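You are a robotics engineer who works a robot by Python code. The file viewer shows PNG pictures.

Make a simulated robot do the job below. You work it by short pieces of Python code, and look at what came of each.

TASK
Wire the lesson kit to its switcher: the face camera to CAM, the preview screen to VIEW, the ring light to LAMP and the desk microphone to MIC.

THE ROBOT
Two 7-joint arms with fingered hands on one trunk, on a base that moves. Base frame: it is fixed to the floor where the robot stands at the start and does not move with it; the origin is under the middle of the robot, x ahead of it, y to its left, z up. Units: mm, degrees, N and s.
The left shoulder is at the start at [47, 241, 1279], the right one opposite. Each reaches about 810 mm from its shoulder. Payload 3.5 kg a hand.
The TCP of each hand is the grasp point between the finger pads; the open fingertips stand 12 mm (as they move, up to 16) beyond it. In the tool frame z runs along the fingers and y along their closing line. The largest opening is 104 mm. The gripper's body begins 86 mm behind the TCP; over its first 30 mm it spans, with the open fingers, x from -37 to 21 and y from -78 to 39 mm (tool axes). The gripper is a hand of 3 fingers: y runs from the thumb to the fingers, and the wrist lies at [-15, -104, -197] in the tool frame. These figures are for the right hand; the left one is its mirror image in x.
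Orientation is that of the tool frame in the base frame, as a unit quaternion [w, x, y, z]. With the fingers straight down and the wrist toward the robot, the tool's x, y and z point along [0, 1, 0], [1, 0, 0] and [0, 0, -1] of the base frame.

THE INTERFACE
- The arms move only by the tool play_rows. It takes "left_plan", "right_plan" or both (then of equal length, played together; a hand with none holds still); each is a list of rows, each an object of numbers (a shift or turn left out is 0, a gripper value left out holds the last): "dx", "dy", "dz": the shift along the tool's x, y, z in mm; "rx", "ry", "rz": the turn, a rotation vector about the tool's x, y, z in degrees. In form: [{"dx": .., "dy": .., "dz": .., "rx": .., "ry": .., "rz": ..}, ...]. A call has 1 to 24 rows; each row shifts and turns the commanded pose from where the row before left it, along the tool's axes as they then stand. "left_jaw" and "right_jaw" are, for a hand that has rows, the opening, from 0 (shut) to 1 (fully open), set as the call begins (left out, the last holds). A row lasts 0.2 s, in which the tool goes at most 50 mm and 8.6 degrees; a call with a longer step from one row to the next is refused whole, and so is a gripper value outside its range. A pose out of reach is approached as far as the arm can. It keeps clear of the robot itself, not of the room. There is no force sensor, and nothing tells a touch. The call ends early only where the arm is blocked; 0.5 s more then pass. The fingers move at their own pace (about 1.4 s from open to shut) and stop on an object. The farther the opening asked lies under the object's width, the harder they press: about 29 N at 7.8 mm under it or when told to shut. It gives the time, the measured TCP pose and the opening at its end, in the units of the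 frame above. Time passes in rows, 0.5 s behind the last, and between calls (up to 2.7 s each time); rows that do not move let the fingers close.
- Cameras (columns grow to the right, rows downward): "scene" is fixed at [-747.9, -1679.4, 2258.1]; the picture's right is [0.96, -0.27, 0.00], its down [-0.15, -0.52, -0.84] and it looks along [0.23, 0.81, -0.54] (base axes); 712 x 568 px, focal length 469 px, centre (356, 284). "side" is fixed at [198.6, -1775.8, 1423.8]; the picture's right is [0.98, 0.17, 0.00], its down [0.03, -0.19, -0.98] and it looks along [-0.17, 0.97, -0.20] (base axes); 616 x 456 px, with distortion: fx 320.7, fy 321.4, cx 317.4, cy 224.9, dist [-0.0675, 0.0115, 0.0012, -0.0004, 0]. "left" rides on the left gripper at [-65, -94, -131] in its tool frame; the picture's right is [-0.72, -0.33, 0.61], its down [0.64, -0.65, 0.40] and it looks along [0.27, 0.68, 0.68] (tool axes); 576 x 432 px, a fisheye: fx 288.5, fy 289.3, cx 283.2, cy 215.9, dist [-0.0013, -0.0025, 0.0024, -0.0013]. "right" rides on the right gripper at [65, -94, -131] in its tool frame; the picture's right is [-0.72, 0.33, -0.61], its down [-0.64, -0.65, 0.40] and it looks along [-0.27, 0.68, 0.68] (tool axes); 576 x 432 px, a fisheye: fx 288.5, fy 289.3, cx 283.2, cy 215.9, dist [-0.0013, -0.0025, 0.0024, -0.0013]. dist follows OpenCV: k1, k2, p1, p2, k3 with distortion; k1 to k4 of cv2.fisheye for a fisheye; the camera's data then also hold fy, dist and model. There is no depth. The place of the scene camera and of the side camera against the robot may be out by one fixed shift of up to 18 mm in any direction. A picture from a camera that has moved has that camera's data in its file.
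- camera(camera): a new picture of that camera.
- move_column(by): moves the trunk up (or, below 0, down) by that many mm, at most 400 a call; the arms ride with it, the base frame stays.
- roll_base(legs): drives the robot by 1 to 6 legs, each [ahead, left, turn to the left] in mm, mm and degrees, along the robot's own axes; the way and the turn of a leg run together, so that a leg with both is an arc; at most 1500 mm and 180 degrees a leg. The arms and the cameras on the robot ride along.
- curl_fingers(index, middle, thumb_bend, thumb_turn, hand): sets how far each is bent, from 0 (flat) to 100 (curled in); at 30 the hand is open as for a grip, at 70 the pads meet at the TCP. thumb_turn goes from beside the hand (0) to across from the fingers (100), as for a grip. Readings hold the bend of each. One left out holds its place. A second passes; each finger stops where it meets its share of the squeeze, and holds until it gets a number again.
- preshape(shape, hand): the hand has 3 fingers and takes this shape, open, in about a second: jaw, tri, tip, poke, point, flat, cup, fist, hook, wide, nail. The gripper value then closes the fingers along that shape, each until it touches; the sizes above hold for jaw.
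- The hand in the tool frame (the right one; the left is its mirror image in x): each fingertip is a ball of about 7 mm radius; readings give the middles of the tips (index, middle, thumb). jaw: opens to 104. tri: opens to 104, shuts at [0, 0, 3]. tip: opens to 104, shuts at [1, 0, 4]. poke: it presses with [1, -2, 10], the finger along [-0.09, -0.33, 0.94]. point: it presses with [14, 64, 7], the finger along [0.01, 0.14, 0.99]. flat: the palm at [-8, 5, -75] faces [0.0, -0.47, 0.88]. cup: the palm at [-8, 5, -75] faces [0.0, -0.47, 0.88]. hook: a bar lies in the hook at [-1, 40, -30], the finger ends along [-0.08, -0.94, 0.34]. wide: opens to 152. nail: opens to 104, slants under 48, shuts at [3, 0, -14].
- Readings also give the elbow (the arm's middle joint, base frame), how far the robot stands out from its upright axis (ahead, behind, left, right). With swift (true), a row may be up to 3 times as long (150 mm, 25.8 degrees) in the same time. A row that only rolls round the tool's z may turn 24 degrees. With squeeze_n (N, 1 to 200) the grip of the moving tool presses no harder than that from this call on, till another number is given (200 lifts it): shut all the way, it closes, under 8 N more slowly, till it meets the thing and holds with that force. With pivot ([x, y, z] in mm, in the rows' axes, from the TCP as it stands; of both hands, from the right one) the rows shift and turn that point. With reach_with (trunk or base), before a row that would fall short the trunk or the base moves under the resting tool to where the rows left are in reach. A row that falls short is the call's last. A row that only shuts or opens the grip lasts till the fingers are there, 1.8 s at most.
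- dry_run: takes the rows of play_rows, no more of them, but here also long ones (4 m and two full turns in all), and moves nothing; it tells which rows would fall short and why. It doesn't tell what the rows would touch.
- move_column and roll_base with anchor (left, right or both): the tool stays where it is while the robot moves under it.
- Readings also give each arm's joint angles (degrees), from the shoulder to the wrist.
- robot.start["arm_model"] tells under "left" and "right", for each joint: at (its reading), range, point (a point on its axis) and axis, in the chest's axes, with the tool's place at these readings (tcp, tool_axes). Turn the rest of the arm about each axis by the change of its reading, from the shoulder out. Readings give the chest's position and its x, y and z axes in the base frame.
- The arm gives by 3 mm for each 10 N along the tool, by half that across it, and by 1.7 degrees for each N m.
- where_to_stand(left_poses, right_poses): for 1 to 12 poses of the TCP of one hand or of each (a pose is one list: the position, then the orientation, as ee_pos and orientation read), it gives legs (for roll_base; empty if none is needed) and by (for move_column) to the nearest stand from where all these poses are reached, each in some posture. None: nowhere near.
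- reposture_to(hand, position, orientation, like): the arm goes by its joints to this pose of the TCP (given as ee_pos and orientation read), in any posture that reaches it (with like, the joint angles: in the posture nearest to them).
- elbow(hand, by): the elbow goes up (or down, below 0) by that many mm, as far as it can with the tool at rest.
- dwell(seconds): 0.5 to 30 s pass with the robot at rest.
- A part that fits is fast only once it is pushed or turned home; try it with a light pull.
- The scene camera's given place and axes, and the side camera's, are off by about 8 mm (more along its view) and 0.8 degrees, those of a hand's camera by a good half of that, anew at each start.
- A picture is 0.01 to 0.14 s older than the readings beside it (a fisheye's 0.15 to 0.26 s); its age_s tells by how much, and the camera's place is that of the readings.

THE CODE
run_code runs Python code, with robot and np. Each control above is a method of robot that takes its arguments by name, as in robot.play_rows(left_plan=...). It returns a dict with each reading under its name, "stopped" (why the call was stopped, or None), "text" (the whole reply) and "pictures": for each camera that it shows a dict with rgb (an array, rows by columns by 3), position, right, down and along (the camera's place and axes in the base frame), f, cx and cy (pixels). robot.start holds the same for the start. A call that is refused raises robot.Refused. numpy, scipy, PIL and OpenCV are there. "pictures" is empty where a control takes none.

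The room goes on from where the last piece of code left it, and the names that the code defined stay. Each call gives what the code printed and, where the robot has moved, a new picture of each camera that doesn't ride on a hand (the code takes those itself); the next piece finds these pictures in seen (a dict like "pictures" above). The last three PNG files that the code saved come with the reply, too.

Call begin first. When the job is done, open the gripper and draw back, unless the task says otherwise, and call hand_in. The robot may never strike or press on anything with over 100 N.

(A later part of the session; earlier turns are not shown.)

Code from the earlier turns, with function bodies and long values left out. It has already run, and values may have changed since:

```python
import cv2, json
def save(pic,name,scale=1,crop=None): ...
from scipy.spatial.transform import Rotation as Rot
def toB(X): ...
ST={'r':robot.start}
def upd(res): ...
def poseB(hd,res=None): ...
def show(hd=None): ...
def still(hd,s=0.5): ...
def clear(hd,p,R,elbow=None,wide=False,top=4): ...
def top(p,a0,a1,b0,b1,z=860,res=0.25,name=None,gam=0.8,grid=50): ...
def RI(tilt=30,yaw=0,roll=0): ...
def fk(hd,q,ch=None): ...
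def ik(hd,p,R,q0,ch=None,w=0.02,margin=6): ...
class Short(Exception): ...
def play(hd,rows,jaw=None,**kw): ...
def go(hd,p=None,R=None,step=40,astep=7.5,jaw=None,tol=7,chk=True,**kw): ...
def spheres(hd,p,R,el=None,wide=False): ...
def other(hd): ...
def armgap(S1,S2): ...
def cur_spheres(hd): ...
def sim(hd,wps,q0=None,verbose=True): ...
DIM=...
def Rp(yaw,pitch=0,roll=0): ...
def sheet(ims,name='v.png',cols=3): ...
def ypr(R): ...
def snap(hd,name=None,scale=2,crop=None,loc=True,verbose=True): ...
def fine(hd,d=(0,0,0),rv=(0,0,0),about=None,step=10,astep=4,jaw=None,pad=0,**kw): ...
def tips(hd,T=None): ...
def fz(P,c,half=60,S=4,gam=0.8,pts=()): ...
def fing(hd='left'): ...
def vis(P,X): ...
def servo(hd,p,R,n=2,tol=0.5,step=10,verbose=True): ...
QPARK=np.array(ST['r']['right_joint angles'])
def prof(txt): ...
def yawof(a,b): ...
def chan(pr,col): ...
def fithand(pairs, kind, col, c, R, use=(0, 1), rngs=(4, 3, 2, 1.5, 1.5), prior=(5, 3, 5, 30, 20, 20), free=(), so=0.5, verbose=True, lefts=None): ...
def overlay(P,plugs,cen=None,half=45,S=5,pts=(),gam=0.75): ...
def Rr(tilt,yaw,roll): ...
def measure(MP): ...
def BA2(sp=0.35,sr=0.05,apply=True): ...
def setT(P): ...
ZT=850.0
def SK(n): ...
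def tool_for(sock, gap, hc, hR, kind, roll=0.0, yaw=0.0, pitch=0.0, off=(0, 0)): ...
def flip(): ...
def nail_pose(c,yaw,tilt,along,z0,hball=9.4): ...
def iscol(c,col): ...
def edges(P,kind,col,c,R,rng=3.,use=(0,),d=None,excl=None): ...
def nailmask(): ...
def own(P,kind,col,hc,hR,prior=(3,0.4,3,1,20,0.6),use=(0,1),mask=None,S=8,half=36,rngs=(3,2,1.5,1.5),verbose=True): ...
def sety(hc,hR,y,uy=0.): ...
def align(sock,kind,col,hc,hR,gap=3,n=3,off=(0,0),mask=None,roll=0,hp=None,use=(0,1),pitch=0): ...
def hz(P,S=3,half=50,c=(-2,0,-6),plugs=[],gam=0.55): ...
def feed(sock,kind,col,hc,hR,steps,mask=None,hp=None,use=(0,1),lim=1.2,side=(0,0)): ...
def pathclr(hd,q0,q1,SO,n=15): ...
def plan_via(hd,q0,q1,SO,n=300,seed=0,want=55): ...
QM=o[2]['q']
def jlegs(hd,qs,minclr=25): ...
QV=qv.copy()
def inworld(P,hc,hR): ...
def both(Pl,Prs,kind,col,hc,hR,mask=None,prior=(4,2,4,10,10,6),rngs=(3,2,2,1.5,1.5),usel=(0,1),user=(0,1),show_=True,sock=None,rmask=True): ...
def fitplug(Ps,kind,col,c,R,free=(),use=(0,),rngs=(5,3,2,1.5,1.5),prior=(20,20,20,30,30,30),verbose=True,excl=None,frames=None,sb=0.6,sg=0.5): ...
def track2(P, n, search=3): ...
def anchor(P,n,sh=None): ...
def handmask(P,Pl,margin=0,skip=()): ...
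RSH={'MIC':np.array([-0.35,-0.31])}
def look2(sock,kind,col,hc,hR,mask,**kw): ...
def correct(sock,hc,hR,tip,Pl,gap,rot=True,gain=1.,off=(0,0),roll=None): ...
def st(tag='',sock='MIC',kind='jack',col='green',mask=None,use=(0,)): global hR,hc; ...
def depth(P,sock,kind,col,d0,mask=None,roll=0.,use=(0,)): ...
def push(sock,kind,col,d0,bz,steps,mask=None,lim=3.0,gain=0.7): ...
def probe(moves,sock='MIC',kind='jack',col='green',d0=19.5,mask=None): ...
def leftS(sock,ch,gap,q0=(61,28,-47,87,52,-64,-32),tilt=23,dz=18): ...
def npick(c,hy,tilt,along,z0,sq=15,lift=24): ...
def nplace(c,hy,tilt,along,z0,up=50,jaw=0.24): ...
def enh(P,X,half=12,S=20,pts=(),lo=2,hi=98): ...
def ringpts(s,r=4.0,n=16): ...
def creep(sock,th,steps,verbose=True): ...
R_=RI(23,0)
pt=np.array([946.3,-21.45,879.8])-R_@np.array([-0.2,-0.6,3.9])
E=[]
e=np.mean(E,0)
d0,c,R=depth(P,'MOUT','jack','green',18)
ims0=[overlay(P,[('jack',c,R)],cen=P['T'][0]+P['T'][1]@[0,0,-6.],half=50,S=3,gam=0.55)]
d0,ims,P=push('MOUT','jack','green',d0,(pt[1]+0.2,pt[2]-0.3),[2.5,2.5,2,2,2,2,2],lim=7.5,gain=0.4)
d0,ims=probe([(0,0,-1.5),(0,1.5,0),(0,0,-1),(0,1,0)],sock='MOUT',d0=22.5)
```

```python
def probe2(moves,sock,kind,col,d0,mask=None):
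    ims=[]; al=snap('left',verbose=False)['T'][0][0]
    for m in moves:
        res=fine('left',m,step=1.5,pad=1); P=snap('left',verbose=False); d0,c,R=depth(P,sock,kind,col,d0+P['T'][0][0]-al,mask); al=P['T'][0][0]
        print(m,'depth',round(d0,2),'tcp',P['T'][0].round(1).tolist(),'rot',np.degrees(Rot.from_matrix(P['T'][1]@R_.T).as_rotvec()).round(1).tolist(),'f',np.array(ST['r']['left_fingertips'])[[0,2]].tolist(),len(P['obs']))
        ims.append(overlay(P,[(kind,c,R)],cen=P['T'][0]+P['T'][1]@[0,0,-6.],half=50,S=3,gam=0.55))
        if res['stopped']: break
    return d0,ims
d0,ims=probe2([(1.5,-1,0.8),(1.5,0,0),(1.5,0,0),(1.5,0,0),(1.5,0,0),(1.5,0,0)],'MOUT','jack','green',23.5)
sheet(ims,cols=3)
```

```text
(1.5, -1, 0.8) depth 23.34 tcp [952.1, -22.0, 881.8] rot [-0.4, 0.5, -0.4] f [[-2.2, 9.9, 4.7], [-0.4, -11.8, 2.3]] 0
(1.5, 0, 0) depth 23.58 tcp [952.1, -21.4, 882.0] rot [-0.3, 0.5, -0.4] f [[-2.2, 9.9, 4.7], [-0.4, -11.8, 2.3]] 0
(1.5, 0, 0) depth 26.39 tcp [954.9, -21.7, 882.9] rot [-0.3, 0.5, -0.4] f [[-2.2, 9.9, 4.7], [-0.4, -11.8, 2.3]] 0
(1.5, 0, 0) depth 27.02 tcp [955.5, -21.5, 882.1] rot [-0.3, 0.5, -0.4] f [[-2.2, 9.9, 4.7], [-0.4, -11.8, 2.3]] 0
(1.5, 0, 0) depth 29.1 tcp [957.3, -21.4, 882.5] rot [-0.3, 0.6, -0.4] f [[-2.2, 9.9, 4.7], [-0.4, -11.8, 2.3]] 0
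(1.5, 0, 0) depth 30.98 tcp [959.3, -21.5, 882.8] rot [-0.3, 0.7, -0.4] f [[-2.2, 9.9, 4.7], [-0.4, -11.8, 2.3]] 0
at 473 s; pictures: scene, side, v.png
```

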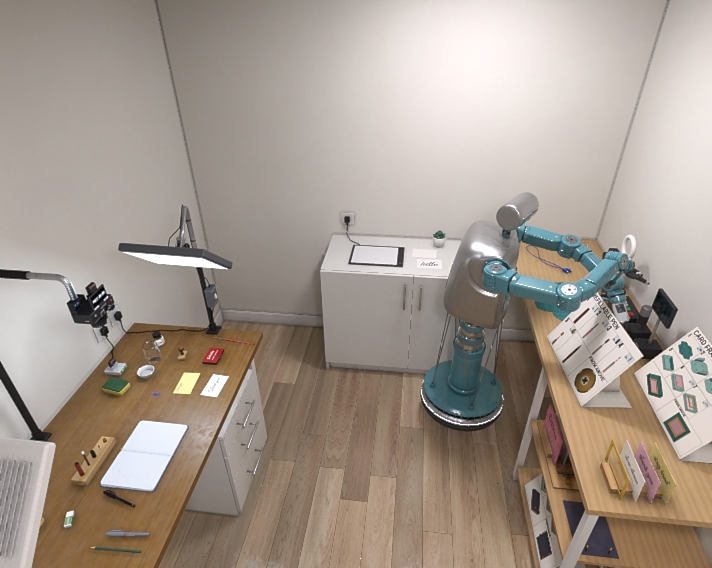

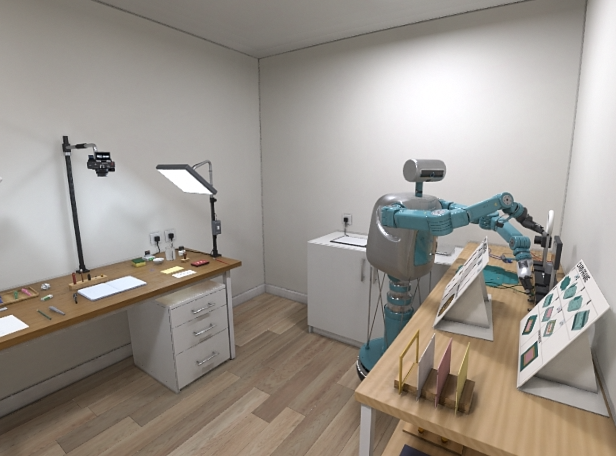

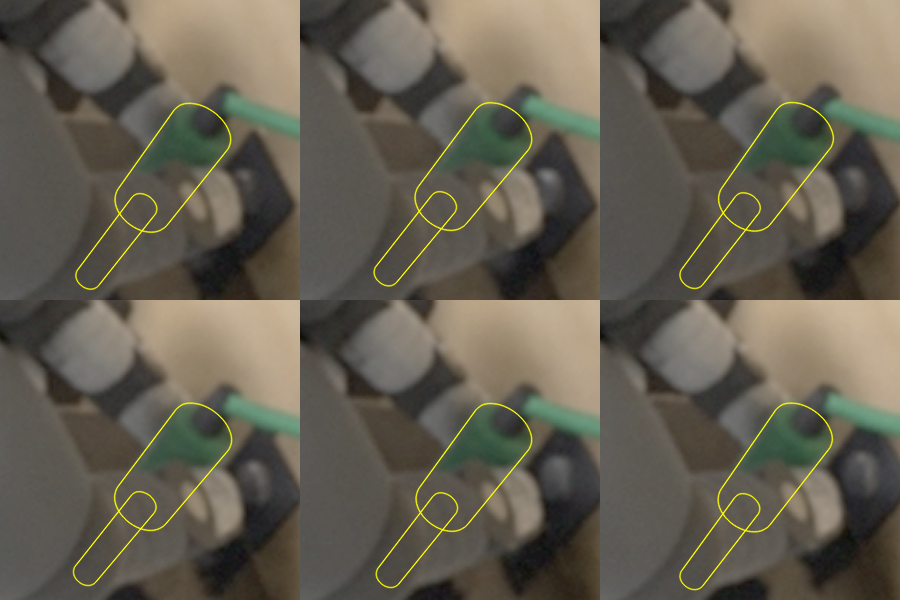

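```python
d0,ims=probe2([(1.3,0,0),(1.2,0,0),(-4,-1.5,0.6),(-4,-1.5,0.6),(-3,-1,0.3),(-2.5,-0.5,0.3),(4,1,-0.6),(3,1,-0.6),(-4.5,-1.5,0.9)],'MOUT','jack','green',31)
play('left',[{}],jaw=0.25); still('left')
fine('left',[-25,0,40],step=10); go('left',[860,100,960],RI(23,0),step=25); still('left')
Pl=snap('left','l.png'); Pr=snap('right'); anchor(Pr,'MOUT',RSH['MOUT'])
c,R,d=fitplug([Pr],'jack','green',SK('MOUT')+[-13,0,0],np.eye(3),prior=(3,0.4,0.1,2,0.5,1.5),free=('L',))
sheet([overlay(Pr,[('jack',c,R)],half=30,S=7),fz(Pr,c,half=30,S=7),fz(Pr,SK('MIC')+[-13,0,0],half=30,S=7)],cols=3)
```

```text
(1.3, 0, 0) depth 32.27 tcp [959.6, -21.7, 883.3] rot [-0.3, 0.7, -0.4] f [[-2.2, 9.9, 4.7], [-0.4, -11.8, 2.3]] 0
(1.2, 0, 0) depth 32.56 tcp [959.7, -21.8, 883.2] rot [-0.3, 0.7, -0.5] f [[-2.1, 8.7, 4.6], [-0.4, -11.8, 2.3]] 0
(-4, -1.5, 0.6) depth 30.24 tcp [958.7, -22.5, 882.1] rot [-0.3, 0.5, -0.3] f [[-0.8, 8.7, 4.5], [-0.4, -11.8, 2.3]] 0
(-4, -1.5, 0.6) depth 32.67 tcp [958.3, -22.2, 882.8] rot [-0.2, 0.3, -0.3] f [[-0.8, 8.7, 4.5], [0.2, -11.8, 1.7]] 0
(-3, -1, 0.3) depth 31.44 tcp [957.4, -22.3, 882.1] rot [-0.2, 0.2, -0.0] f [[-0.8, 8.7, 4.5], [1.3, -11.6, 1.8]] 0
(-2.5, -0.5, 0.3) depth 30.59 tcp [957.2, -22.3, 882.1] rot [-0.1, -0.1, 0.0] f [[-0.8, 8.7, 4.5], [1.3, -11.6, 1.8]] 0
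(4, 1, -0.6) depth 32.28 tcp [957.7, -21.9, 882.3] rot [-0.3, 0.2, -0.1] f [[-0.8, 8.7, 4.5], [0.6, -12.0, 2.2]] 0
(3, 1, -0.6) depth 32.43 tcp [958.6, -22.3, 882.4] rot [-0.2, 0.3, -0.2] f [[-0.8, 8.7, 4.5], [0.6, -12.0, 2.2]] 0
(-4.5, -1.5, 0.9) depth 31.09 tcp [957.7, -22.0, 882.7] rot [-0.2, 0.1, -0.0] f [[-0.8, 8.7, 4.5], [0.2, -12.8, 1.6]] 0
 loc 347 ['wCAM', 'wVIEW', 'CAM', 'VIEW', 'btn2', 'btn3'] d [0.26, 0.17, -0.43, 0.03, 0.01, 0.03] res 0.05
 loc 348 ['wPOWER', 'wLAMP', 'wCAM', 'wVIEW', 'wMIC', 'wMOUT', 'btn0', 'btn1', 'btn2', 'btn3'] d [-0.54, 0.74, -0.21, 0.07, 0.03, -0.02] res 0.07
jack green c [962.41, -21.44, 879.76] ypr [-0.1, -0.0, -0.0] n [49] med px 0.1 sd [0.32, 0.08, 0.1, 0.01, 0.5, 0.58] {'L': 27.45} bias [0.4]
at 487 s; pictures: scene, side, l.png, v.png
```

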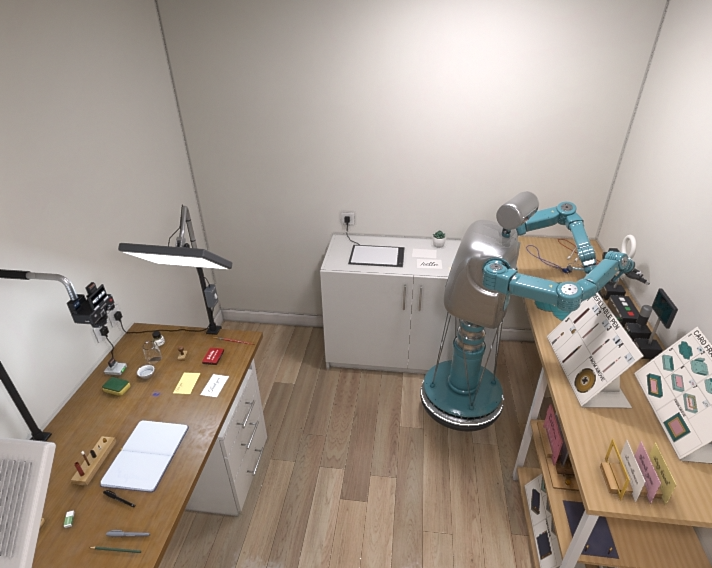

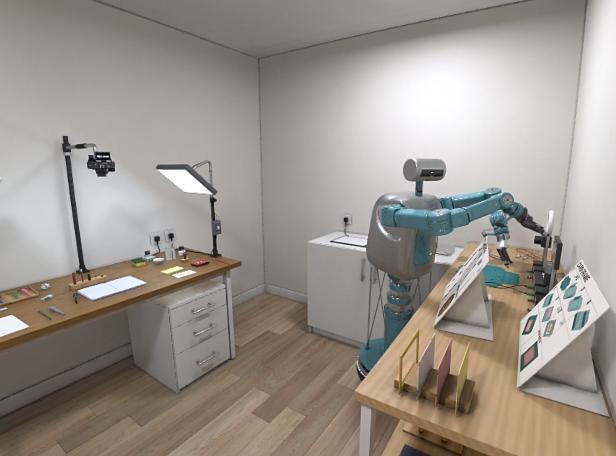

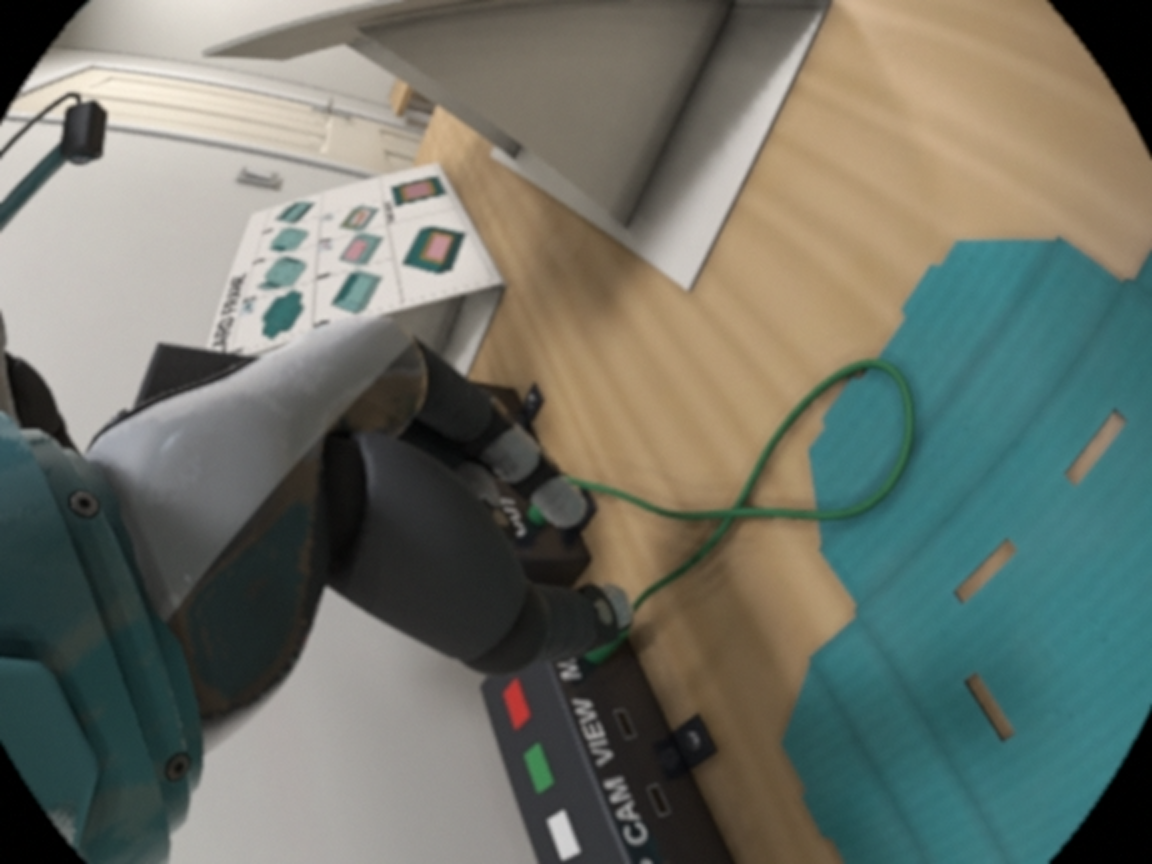

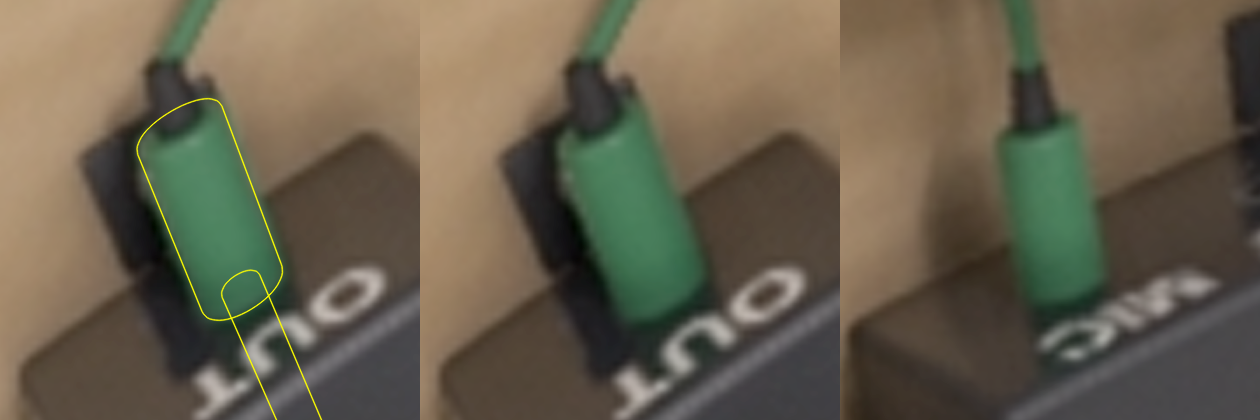

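```python
go('left',[820,300,990],RI(10,30),step=40)
jlegs('right',[QM,(QV+QM)/2,QV,QPARK],minclr=30)
W=[([850,480,1010],RI(0,70)),([900,600,1000],RI(-10,95)),([930,680,990],RI(-10,120))]
sim('left',W)
```

```text
[ 114.   14. -102.   74.   59.  -29.  -29.] [112.2, 14.5, -98.9, 74.5, 58.2, -31.1, -31.4] (48, 223) [('board1_8', (55, 'fore'))]
[116.  20. -92.  89.  61. -32.  -7.] [113.3, 19.6, -88.5, 88.6, 61.3, -34.4, -10.1] (54, 196) [('board1_8', (83, 0))]
[117.  25. -82. 104.  64. -35.  14.] [117.0, 24.9, -80.0, 103.1, 65.5, -36.6, 12.1] (82, 180) [('board1_8', (142, 'fore'))]
[108.  42. -80. 133.  69. -44.  42.] [107.9, 42.4, -79.4, 133.1, 69.2, -44.7, 41.8] (106, 149) [('board1_8', (107, 3))]
[ 850.  480. 1010.] err 0.0 q [ 141.   96. -119.  124.   79.  -69.   24.] el [ 539.  693. 1144.] worst [('camhead', (84, 7)), ('plant', (138, 'fore'))] end [('camhead', (84, 7)), ('plant', (138, 'fore'))] armgap 198
[ 900.  600. 1000.] err 0.0 q [ 141.  100. -119.  102.   79.  -66.   27.] el [ 524.  696. 1130.] worst [('camhead', (84, 7)), ('plant', (126, 'fore'))] end [('plant', (121, 'fore')), ('camhead', (145, 7))] armgap 330
[930. 680. 990.] err 0.0 q [ 139.   96. -121.   92.   68.  -65.   47.] el [ 539.  693. 1142.] worst [('plant', (123, 'fore')), ('table', (153, 11))] end [('plant', (137, 'fore')), ('table', (147, 11))] armgap 421
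at 494 s; pictures: scene, side
```

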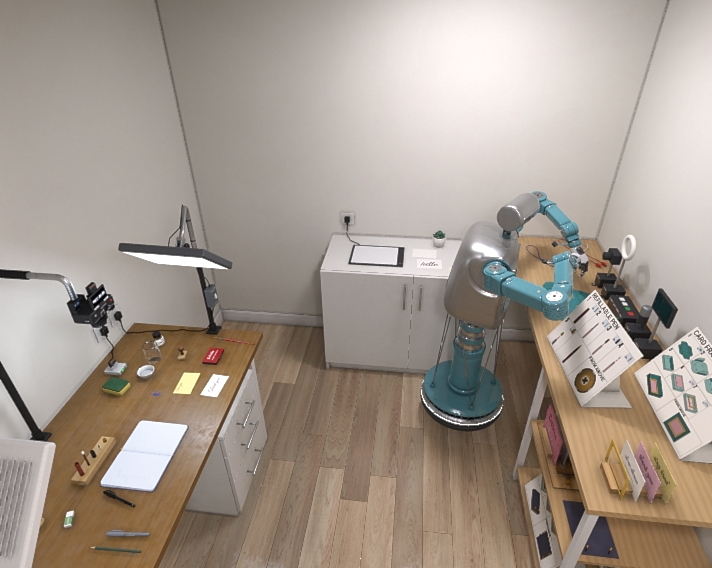

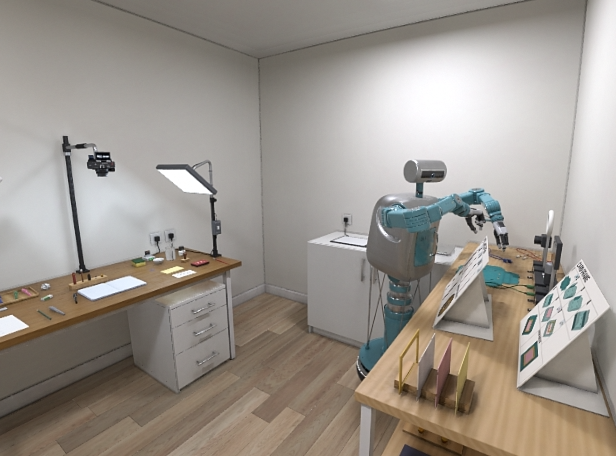

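```python
SV=[]
W=[([840,480,1010],RI(0,70)),([860,640,1000],RI(-10,90)),([940,760,985],RI(-15,105))]
for w in W:
    go('left',*w,step=40); still('left'); SV.append(snap('left')); 
show('left')
sheet([top(P,560,1130,380,940,z=855,res=0.8) for P in SV[1:]],cols=2); save(SV[-1],'l.png',2)
```

```text
loc 349 ['wOUT', 'wPOWER', 'wLAMP', 'wCAM', 'wVIEW', 'wMIC', 'slot4', 'slot6', 'btn0', 'btn1', 'btn2', 'btn3'] d [0.39, 0.57, 0.18, -0.02, -0.03, 0.01] res 0.06
 loc 350 ['wOUT', 'wPOWER', 'wLAMP', 'btn0', 'btn1'] d [0.13, -0.4, 0.38, -0.04, -0.02, -0.01] res 0.11
left B [939.2 759.3 987.3] x [-0.245, 0.934, -0.26] y [0.967, 0.255, 0.004] z [0.07, -0.25, -0.966] w 27.9 J [137.6, 89.1, -126.3, 57.8, 106.3, -55.5, -2.8] elbow [ 561.3  684.3 1165. ]
t 499.5 baseB [326.  185.9] hdg -13.7 chest [ 382.5  171.6 1163. ] tilt 9.4 [-256.0, 498.0]
at 499 s; pictures: scene, side, v.png, l.png
```

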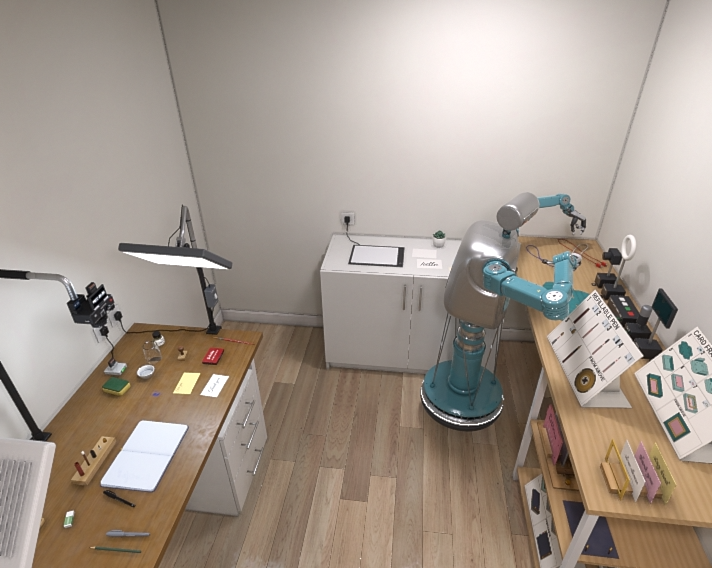

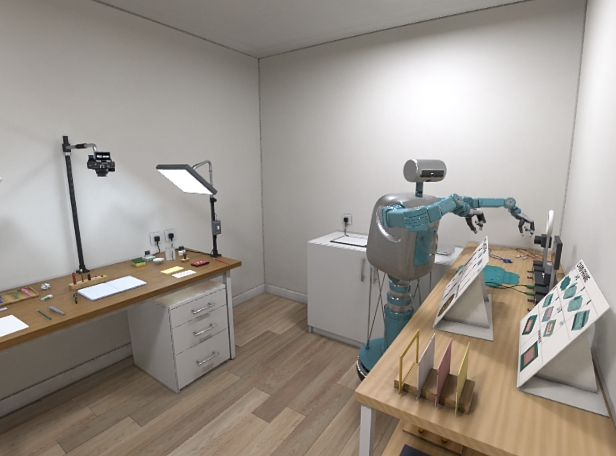

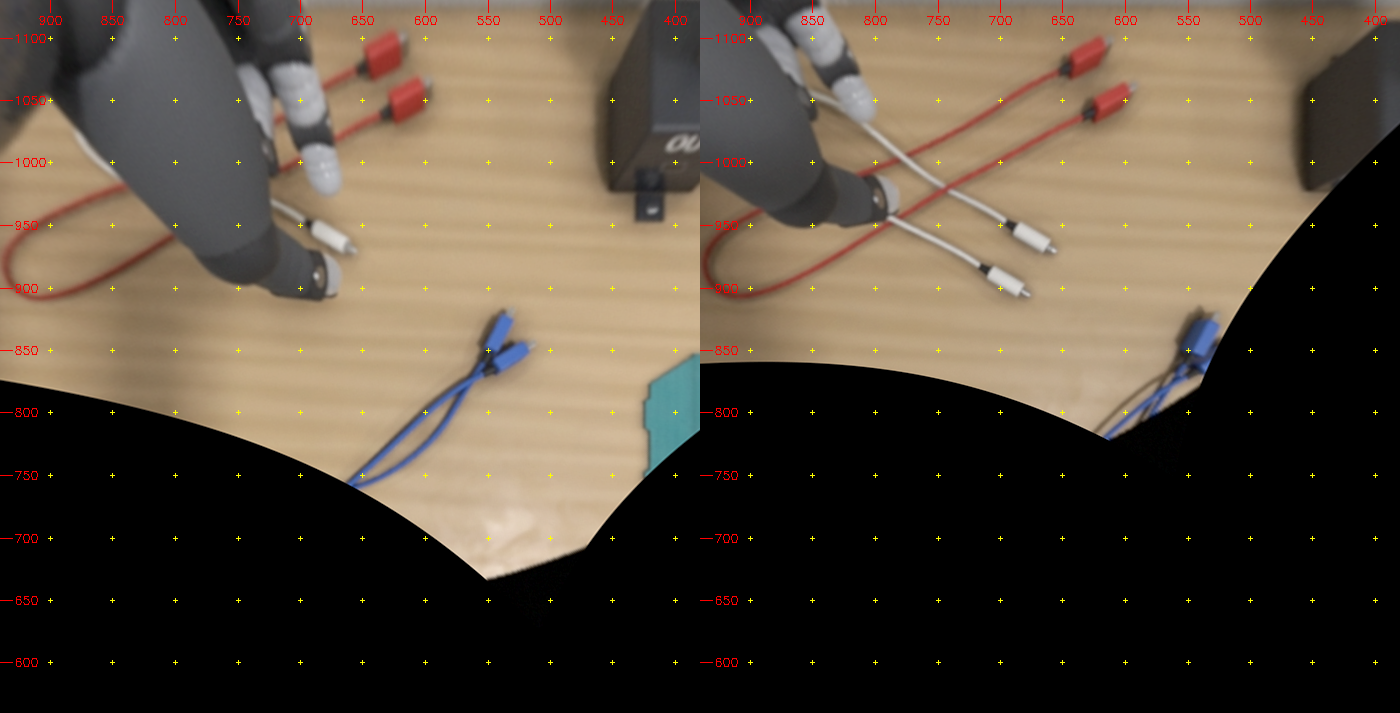

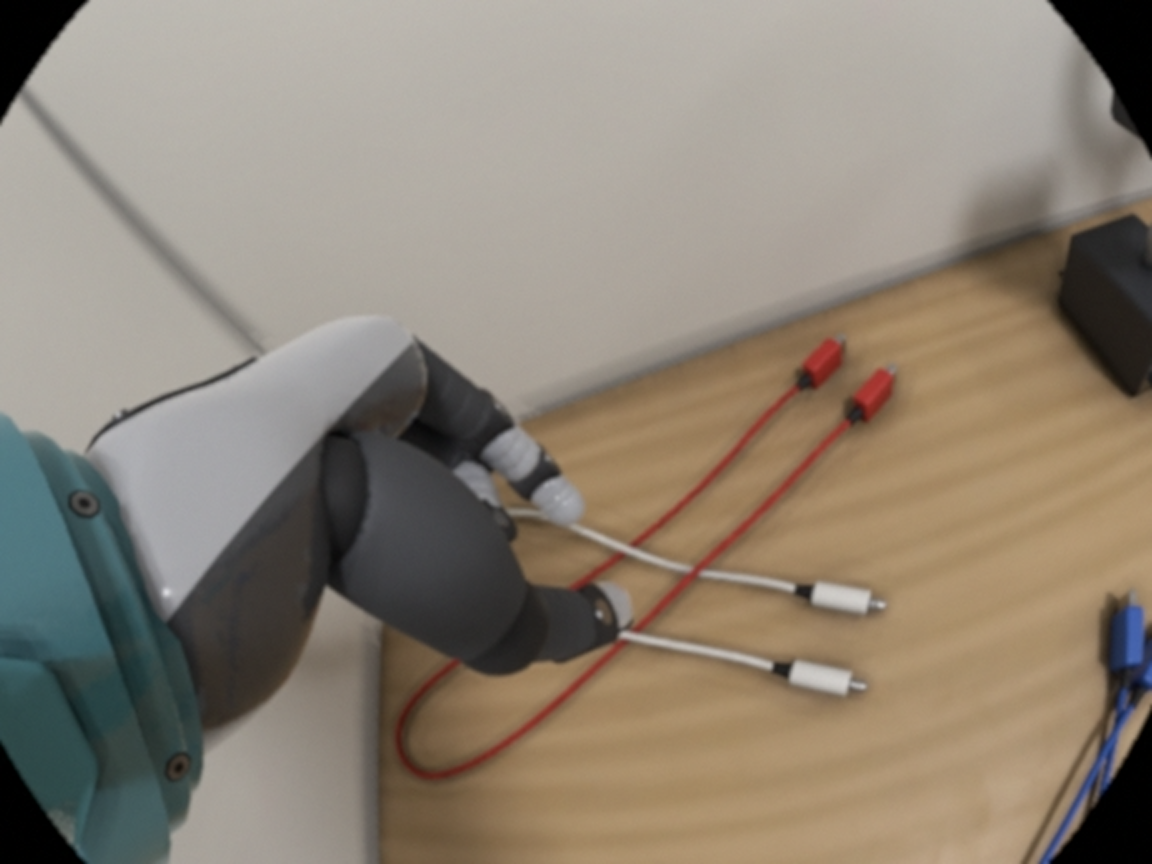

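```python
upd(robot.preshape(shape='nail',hand='left')); play('left',[{}],jaw=0.22)
W=[([930,820,960],RI(-20,95)),([895,725,925],RI(-15,60))]
sim('left',W)
for w in W:
    go('left',*w,step=35); still('left'); SV.append(snap('left'))
c,R,d=fitplug(SV[-3:],'dc','white',[905,697,856],Rp(-120),use=(0,1),prior=(8,8,1.5,1,2,10))
sheet([top(SV[-2],860,1100,660,940,z=853,res=0.5)]+[overlay(P,[('dc',c,R)],half=35,S=5) for P in SV[-3:]],cols=4)
```

```text
[930. 820. 960.] err 17.8 q [ 100.   73. -113.   11.  152.  -68.  -45.] el [ 638.  645. 1150.] worst [('lwall', (-12, 2)), ('table', (116, 11))] end [('lwall', (-12, 2)), ('table', (116, 11))] armgap 470
[895. 725. 925.] err 12.7 q [  99.   75. -111.   27.  149.  -79.  -68.] el [ 629.  652. 1149.] worst [('lwall', (-1, 2)), ('table', (107, 11))] end [('lwall', (46, 2)), ('table', (81, 11))] armgap 457
Traceback (most recent call last):
  File "code135", line 5, in <module>
    go('left',*w,step=35); still('left'); SV.append(snap('left'))
    ~~^^^^^^^^^^^^^^^^^^^
  File "code24", line 7, in go
    if not t.startswith('every row'): raise Short('not run: '+t[:400])
                                      ^^^^^^^^^^^^^^^^^^^^^^^^^^^^^^^^
Short: not run: left hand would fall short: row 2 (row 2: the arm is stretched; short by 23.0 mm and 4.0 degrees; no clear posture reaches the last pose from here; it does with the base 71.0 mm ahead and 71.0 to the left; it does with the tool turned by [29.0, -9.0, 0.0] degrees about the base axes; with reach_with the robot looks for a place from which the rows are in reach)
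left fingertips at the last pose, as
at 503 s; pictures: scene, side
```

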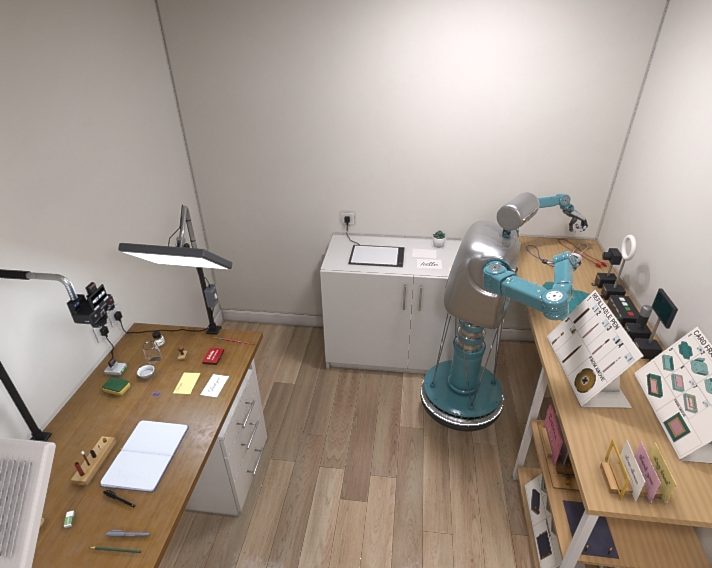

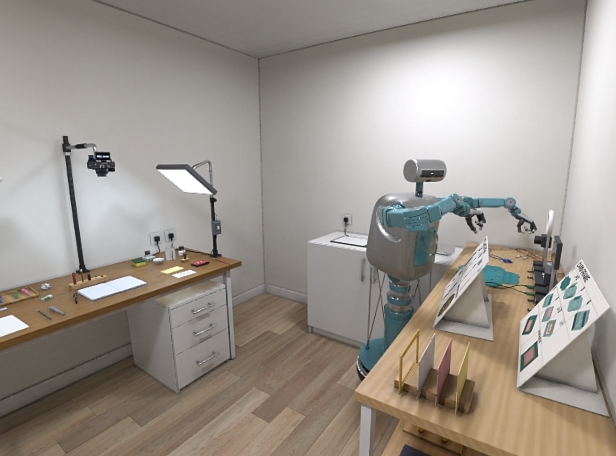

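```python
def simc(hd,wps,q0=None):
    q=np.array(ST['r'][hd+'_joint angles'] if q0 is None else q0); p,R=poseB(hd) if q0 is None else fk(hd,q)[:2]; SO=cur_spheres(other(hd)); worst=(1e9,); g=1e9; emax=0
    for p1,R1 in wps:
        p1=p if p1 is None else np.array(p1,float); R1=R if R1 is None else R1
        rv=Rot.from_matrix(R.T@R1).as_rotvec(); n=max(2,int(np.linalg.norm(p1-p)/25),int(np.degrees(np.linalg.norm(rv))/6))
        for t in np.linspace(0,1,n+1)[1:]:
            pt=p+(p1-p)*t; Rt=R@Rot.from_rotvec(rv*t).as_matrix(); q,e=ik(hd,pt,Rt,q,margin=1); el=fk(hd,q)[2][3]; emax=max(emax,e)
            for nme,(d,i) in clear(hd,pt,Rt,el,top=3):
                if nme=='table' and i in (10,11): continue
                if d<worst[0]: worst=(d,nme,i)
            g=min(g,armgap(spheres(hd,pt,Rt,el),SO))
        p,R=p1,R1
    return emax,worst,g,q
def sgo(hd,p=None,R=None,clr=20,gap=15,**kw):
    e,w,g,q=simc(hd,[(p,R)])
    if e>3 or w[0]<clr or g<gap: raise Short('not run: err %.1f worst %s gap %.0f q %s'%(e,w,g,q.round()))
    return go(hd,p,R,**kw)
p,R=poseB('left'); print(clear('left',p,R,toB(ST['r']['left_elbow'])))
for tilt in (0,10,20):
    p_,R_=nail_pose([905,697],60,tilt,0,ZT); print(tilt); sim('left',[(p_+[0,10,70],RI(tilt,80)),(p_+[0,0,30],R_),(p_,R_),(p_+[0,-60,280],RI(tilt,70))])
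```

```text
[('lwall', (84, 2)), ('table', (143, 11)), ('wall', (144, 7)), ('plant', (166, 'fore'))]
0
[907.  708.5 915. ] err 0.0 q [ 135.   97. -129.   77.   98.  -49.  -19.] el [ 532.  694. 1138.] worst [('table', (72, 11)), ('plant', (130, 'fore'))] end [('table', (72, 11)), ('plant', (130, 'fore'))] armgap 519
[907.  698.5 875. ] err 0.0 q [ 125.   87. -137.   64.  134.  -47.  -59.] el [ 570.  683. 1155.] worst [('table', (32, 11)), ('lwall', (117, 2))] end [('table', (32, 11)), ('lwall', (117, 2))] armgap 522
[907.  698.5 845. ] err 0.0 q [ 118.   84. -139.   61.  145.  -42.  -67.] el [ 583.  677. 1155.] worst [('table', (2, 11)), ('lwall', (117, 2))] end [('table', (2, 11)), ('lwall', (117, 2))] armgap 513
[ 907.   638.5 1125. ] err 0.0 q [ 145.   86. -106.   79.   96.  -83.  -13.] el [ 569.  682. 1188.] worst [('table', (42, 11)), ('lwall', (127, 2))] end [('wall', (173, 7)), ('camhead', (188, 10))] armgap 472
10
[908.2 710.6 915.6] err 0.0 q [ 134.   99. -127.   86.   81.  -48.   -8.] el [ 523.  695. 1133.] worst [('table', (72, 11)), ('plant', (123, 'fore'))] end [('table', (72, 11)), ('plant', (123, 'fore'))] armgap 502
[908.2 700.6 875.6] err 0.0 q [ 134.   95. -138.   76.  110.  -41.  -47.] el [ 540.  692. 1139.] worst [('table', (32, 11)), ('plant', (134, 'fore'))] end [('table', (32, 11)), ('plant', (134, 'fore'))] armgap 520
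[908.2 700.6 845.6] err 0.0 q [ 131.   91. -144.   74.  120.  -34.  -53.] el [ 552.  688. 1145.] worst [('table', (2, 11)), ('lwall', (144, 2))] end [('table', (2, 11)), ('lwall', (144, 2))] armgap 529
[ 908.2  640.6 1125.6] err 0.0 q [ 148.   88. -108.   87.   86.  -82.  -11.] el [ 563.  684. 1182.] worst [('table', (42, 11)), ('plant', (131, 'fore'))] end [('wall', (175, 7)), ('plant', (182, 'fore'))] armgap 451
20
[909.4 712.6 916.7] err 0.0 q [ 132.   99. -127.   93.   64.  -49.    1.] el [ 519.  696. 1130.] worst [('table', (72, 11)), ('plant', (120, 'fore'))] end [('table', (72, 11)), ('plant', (120, 'fore'))] armgap 488
[909.4 702.6 876.7] err 0.0 q [ 133.   99. -135.   86.   88.  -37.  -35.] el [ 519.  696. 1127.] worst [('table', (32, 11)), ('plant', (117, 'fore'))] end [('table', (32, 11)), ('plant', (117, 'fore'))] armgap 506
[909.4 702.6 846.7] err 0.0 q [ 131.   97. -141.   84.   92.  -29.  -36.] el [ 529.  694. 1132.] worst [('table', (2, 11)), ('plant', (124, 'fore'))] end [('table', (2, 11)), ('plant', (124, 'fore'))] armgap 525
[ 909.4  642.6 1126.7] err 0.0 q [ 147.   89. -107.   95.   77.  -82.   -9.] el [ 558.  686. 1177.] worst [('table', (42, 11)), ('plant', (115, 'fore'))] end [('plant', (175, 'fore')), ('wall', (177, 7))] armgap 432
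at 503 s; pictures: none, as the robot has not moved
```

```python
for w in [([900,735,930],RI(0,90)),([900,712,895],RI(5,60))]:
    sgo('left',*w,step=30); still('left'); SV.append(snap('left'))
c,R,d=fitplug(SV[-3:],'dc','white',[905,697,856],Rp(-120),use=(0,1),prior=(8,8,1.5,1,2,10))
sheet([overlay(P,[('dc',c,R)],half=35,S=5) for P in SV[-3:]],cols=4); save(SV[-2],'l.png',2); show('left')
```

```text
dc white c [905.64, 696.1, 856.57] ypr [-119.3, -1.1, 0.0] n [58, 61, 65] med px 0.24 sd [0.15, 0.13, 0.22, 0.01, 1.13, 0.59] {} bias [0.1, 0.3, 0.4]
left B [899.5 711.  895.2] x [0.49, 0.867, 0.091] y [0.871, -0.492, 0.005] z [0.05, 0.077, -0.996] w 22.7 J [132.3, 94.9, -132.8, 71.7, 115.3, -49.0, -50.8] elbow [ 538.2  692.6 1143.3]
t 506.2 baseB [326.  185.9] hdg -13.7 chest [ 382.5  171.6 1163. ] tilt 9.4 [-258.0, 496.0]
at 506 s; pictures: scene, side, v.png, l.png
```

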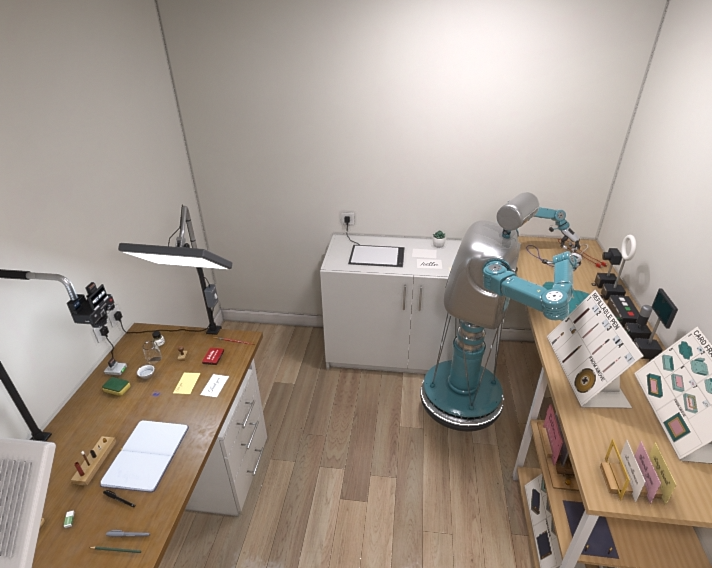

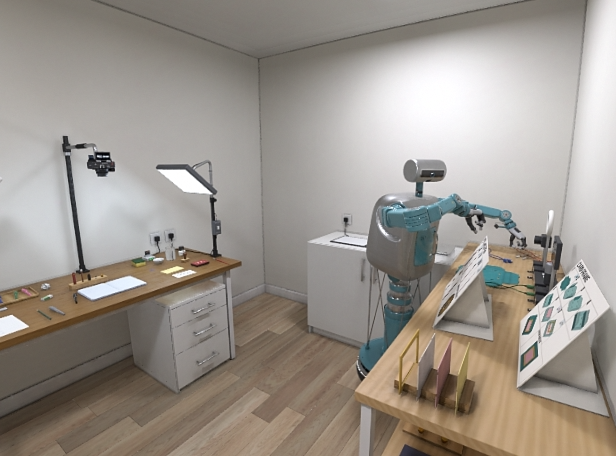

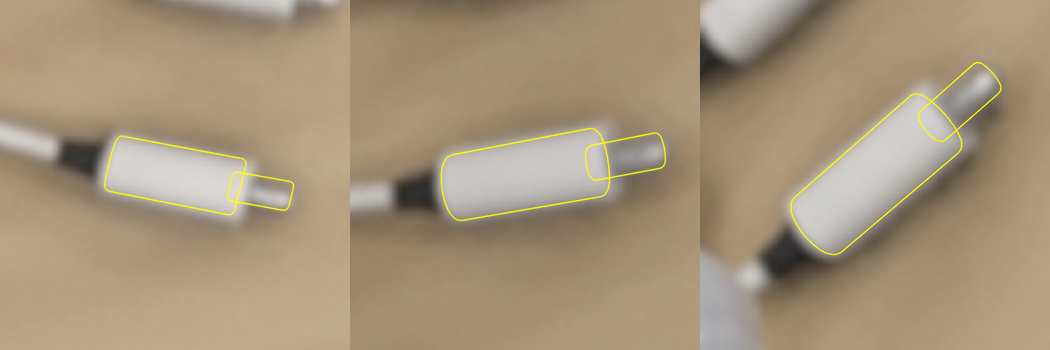

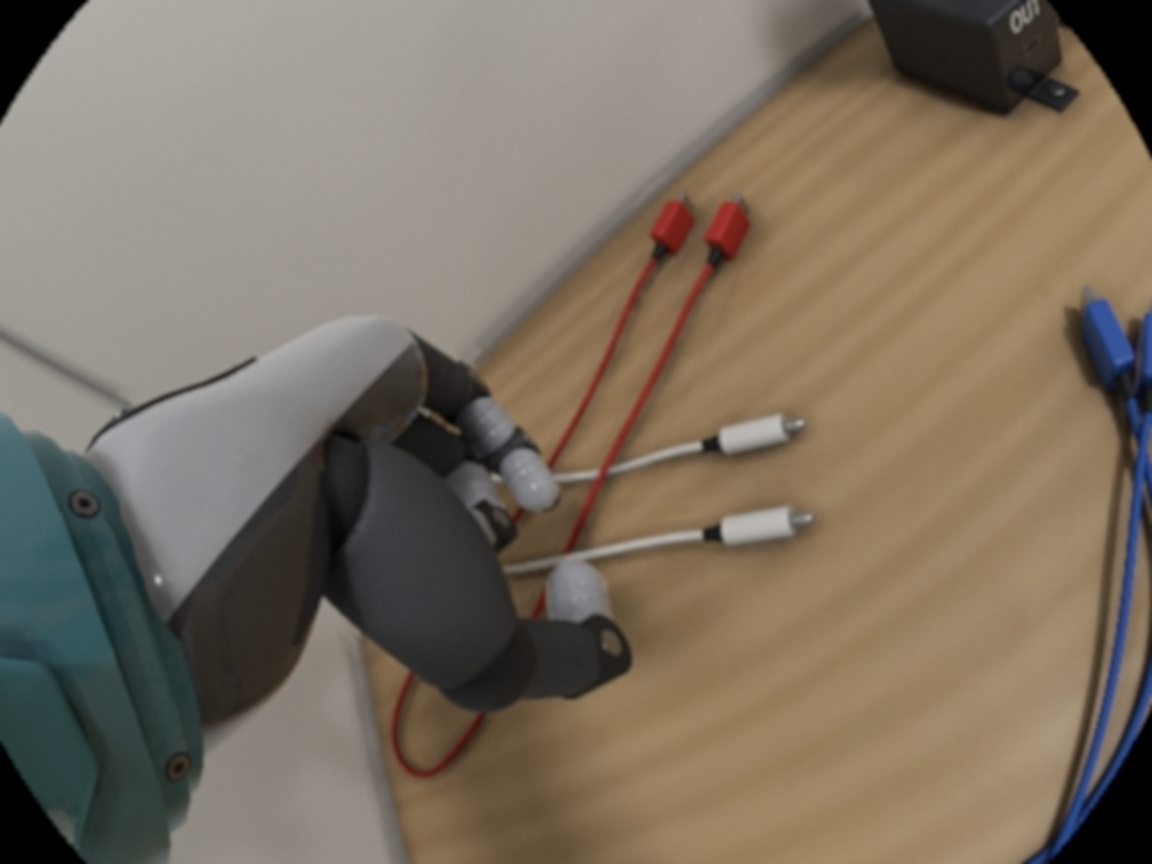

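```python
c,R,d=fitplug(SV[-3:],'dc','white',c,R,use=(0,1),prior=(8,8,1.5,1,2,10),free=('L','W','PL'),sb=0.2)
print(d); dcd=dict(d)
sv=dict(DIM['dc']); DIM['dc'].update(d); ims=[overlay(P,[('dc',c,R)],half=35,S=5) for P in SV[-2:]]
yaw=ypr(R)[0]
Ps=npick(c,yaw+180,5,0,ZT+0.3); ims+=[hz(P,S=3.5) for P in Ps]; sheet(ims,cols=5)
```

```text
dc white c [905.3, 695.34, 856.36] ypr [-119.1, -2.2, 0.0] n [67, 64, 70] med px 0.25 sd [0.13, 0.12, 0.21, 0.01, 1.09, 0.51] {'L': 27.78, 'W': 11.23, 'PL': 11.75} bias [-0.1, -0.0, 0.1]
{'L': np.float64(27.7832027892958), 'W': np.float64(11.234968150579), 'PL': np.float64(11.745256217806032), 'PW': 5.5}
  servo err [-0.04, 0.25, -8.94] [0.05, -0.1, 0.08] 0
  servo err [-0.01, -1.51, -3.49] [0.25, 0.23, -0.07] 0
[[921.7864942008672, 688.1439348764528, 862.7284472623483], [888.3999783756941, 706.5181943839617, 864.1058174399643]]
nail [75.0, 99.0, 50.0, 100.0] [[-4.2, 7.8, -12.5], [8.6, -3.8, -55.4], [-1.4, -12.9, -15.2]] 4.7
nail [75.0, 100.0, 50.0, 100.0] [[-3.8, 8.9, -13.4], [8.4, -3.5, -58.8], [-1.4, -12.9, -15.2]] 4.4
at 512 s; pictures: scene, side, v.png
```

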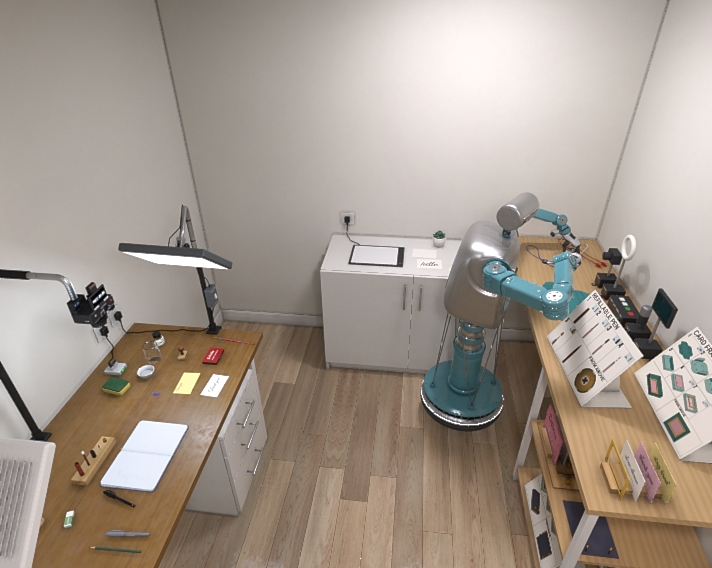

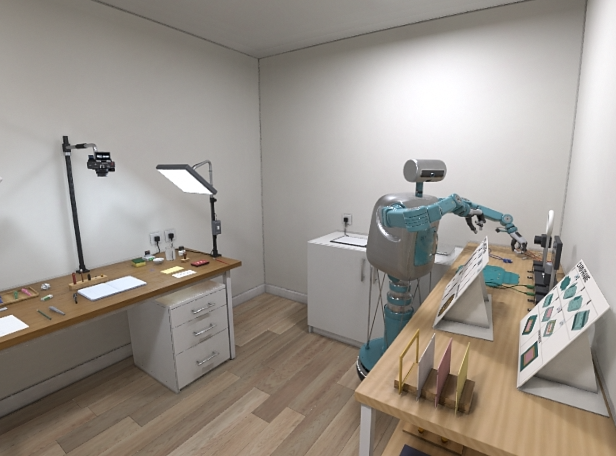

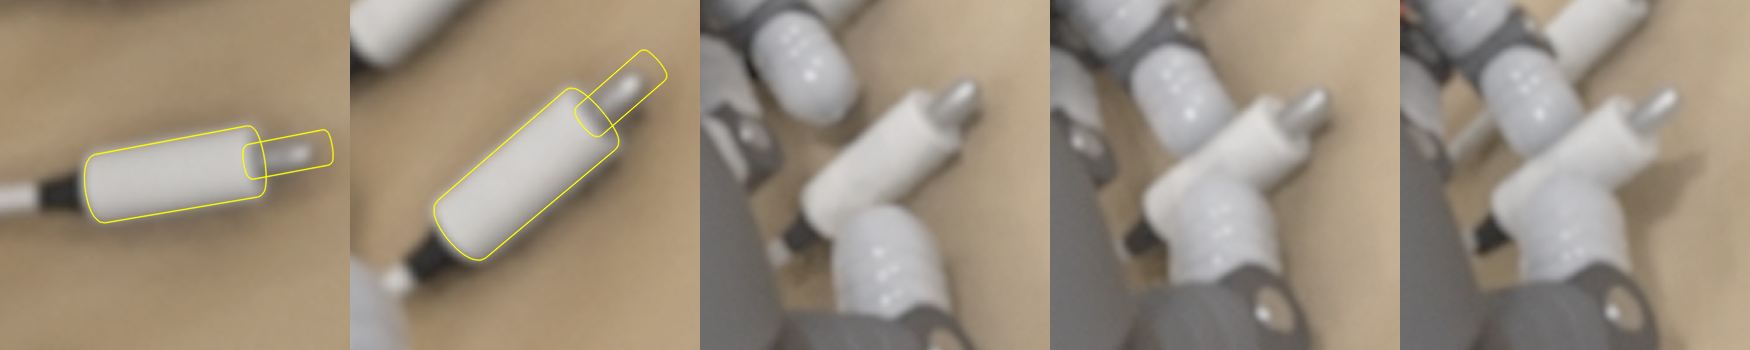

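```python
DIM['dc']={'L':27.8,'W':11.2,'PL':9.5,'PW':5.5}
def watch(name='v.png'):
    s=robot.camera(camera='scene')['pictures']['scene']; d=robot.camera(camera='side')['pictures']['side']
    a=cv2.resize(np.asarray(s['rgb'])[170:330,500:660],None,fx=4,fy=4,interpolation=cv2.INTER_CUBIC); b=cv2.resize(np.asarray(d['rgb'])[150:310,430:590],None,fx=4,fy=4,interpolation=cv2.INTER_CUBIC)
    return [a,b]
sgo('left',[895,680,960],RI(5,65),step=12); sgo('left',[885,650,1060],RI(0,75),step=15); still('left'); fing()
P=snap('left','l.png'); Pr=snap('right','r.png'); sheet(watch())
```

```text
nail [75.0, 100.0, 50.0, 100.0] [[-7.3, 6.6, -12.7], [8.4, -3.5, -58.8], [-5.7, -13.3, -15.1]] 3.8
 loc 360 ['wOUT', 'wPOWER', 'wLAMP', 'wVIEW', 'btn0', 'btn1'] d [0.09, -0.12, 0.4, -0.06, -0.01, -0.01] res 0.06
 loc 361 ['wOUT', 'wPOWER', 'wCAM', 'wVIEW', 'wMIC', 'slot4', 'slot5', 'slot6', 'slot7', 'btn2', 'btn3'] d [0.01, -0.35, -0.27, -0.03, 0.05, -0.03] res 0.04
at 517 s; pictures: scene, side, l.png, r.png, v.png
```

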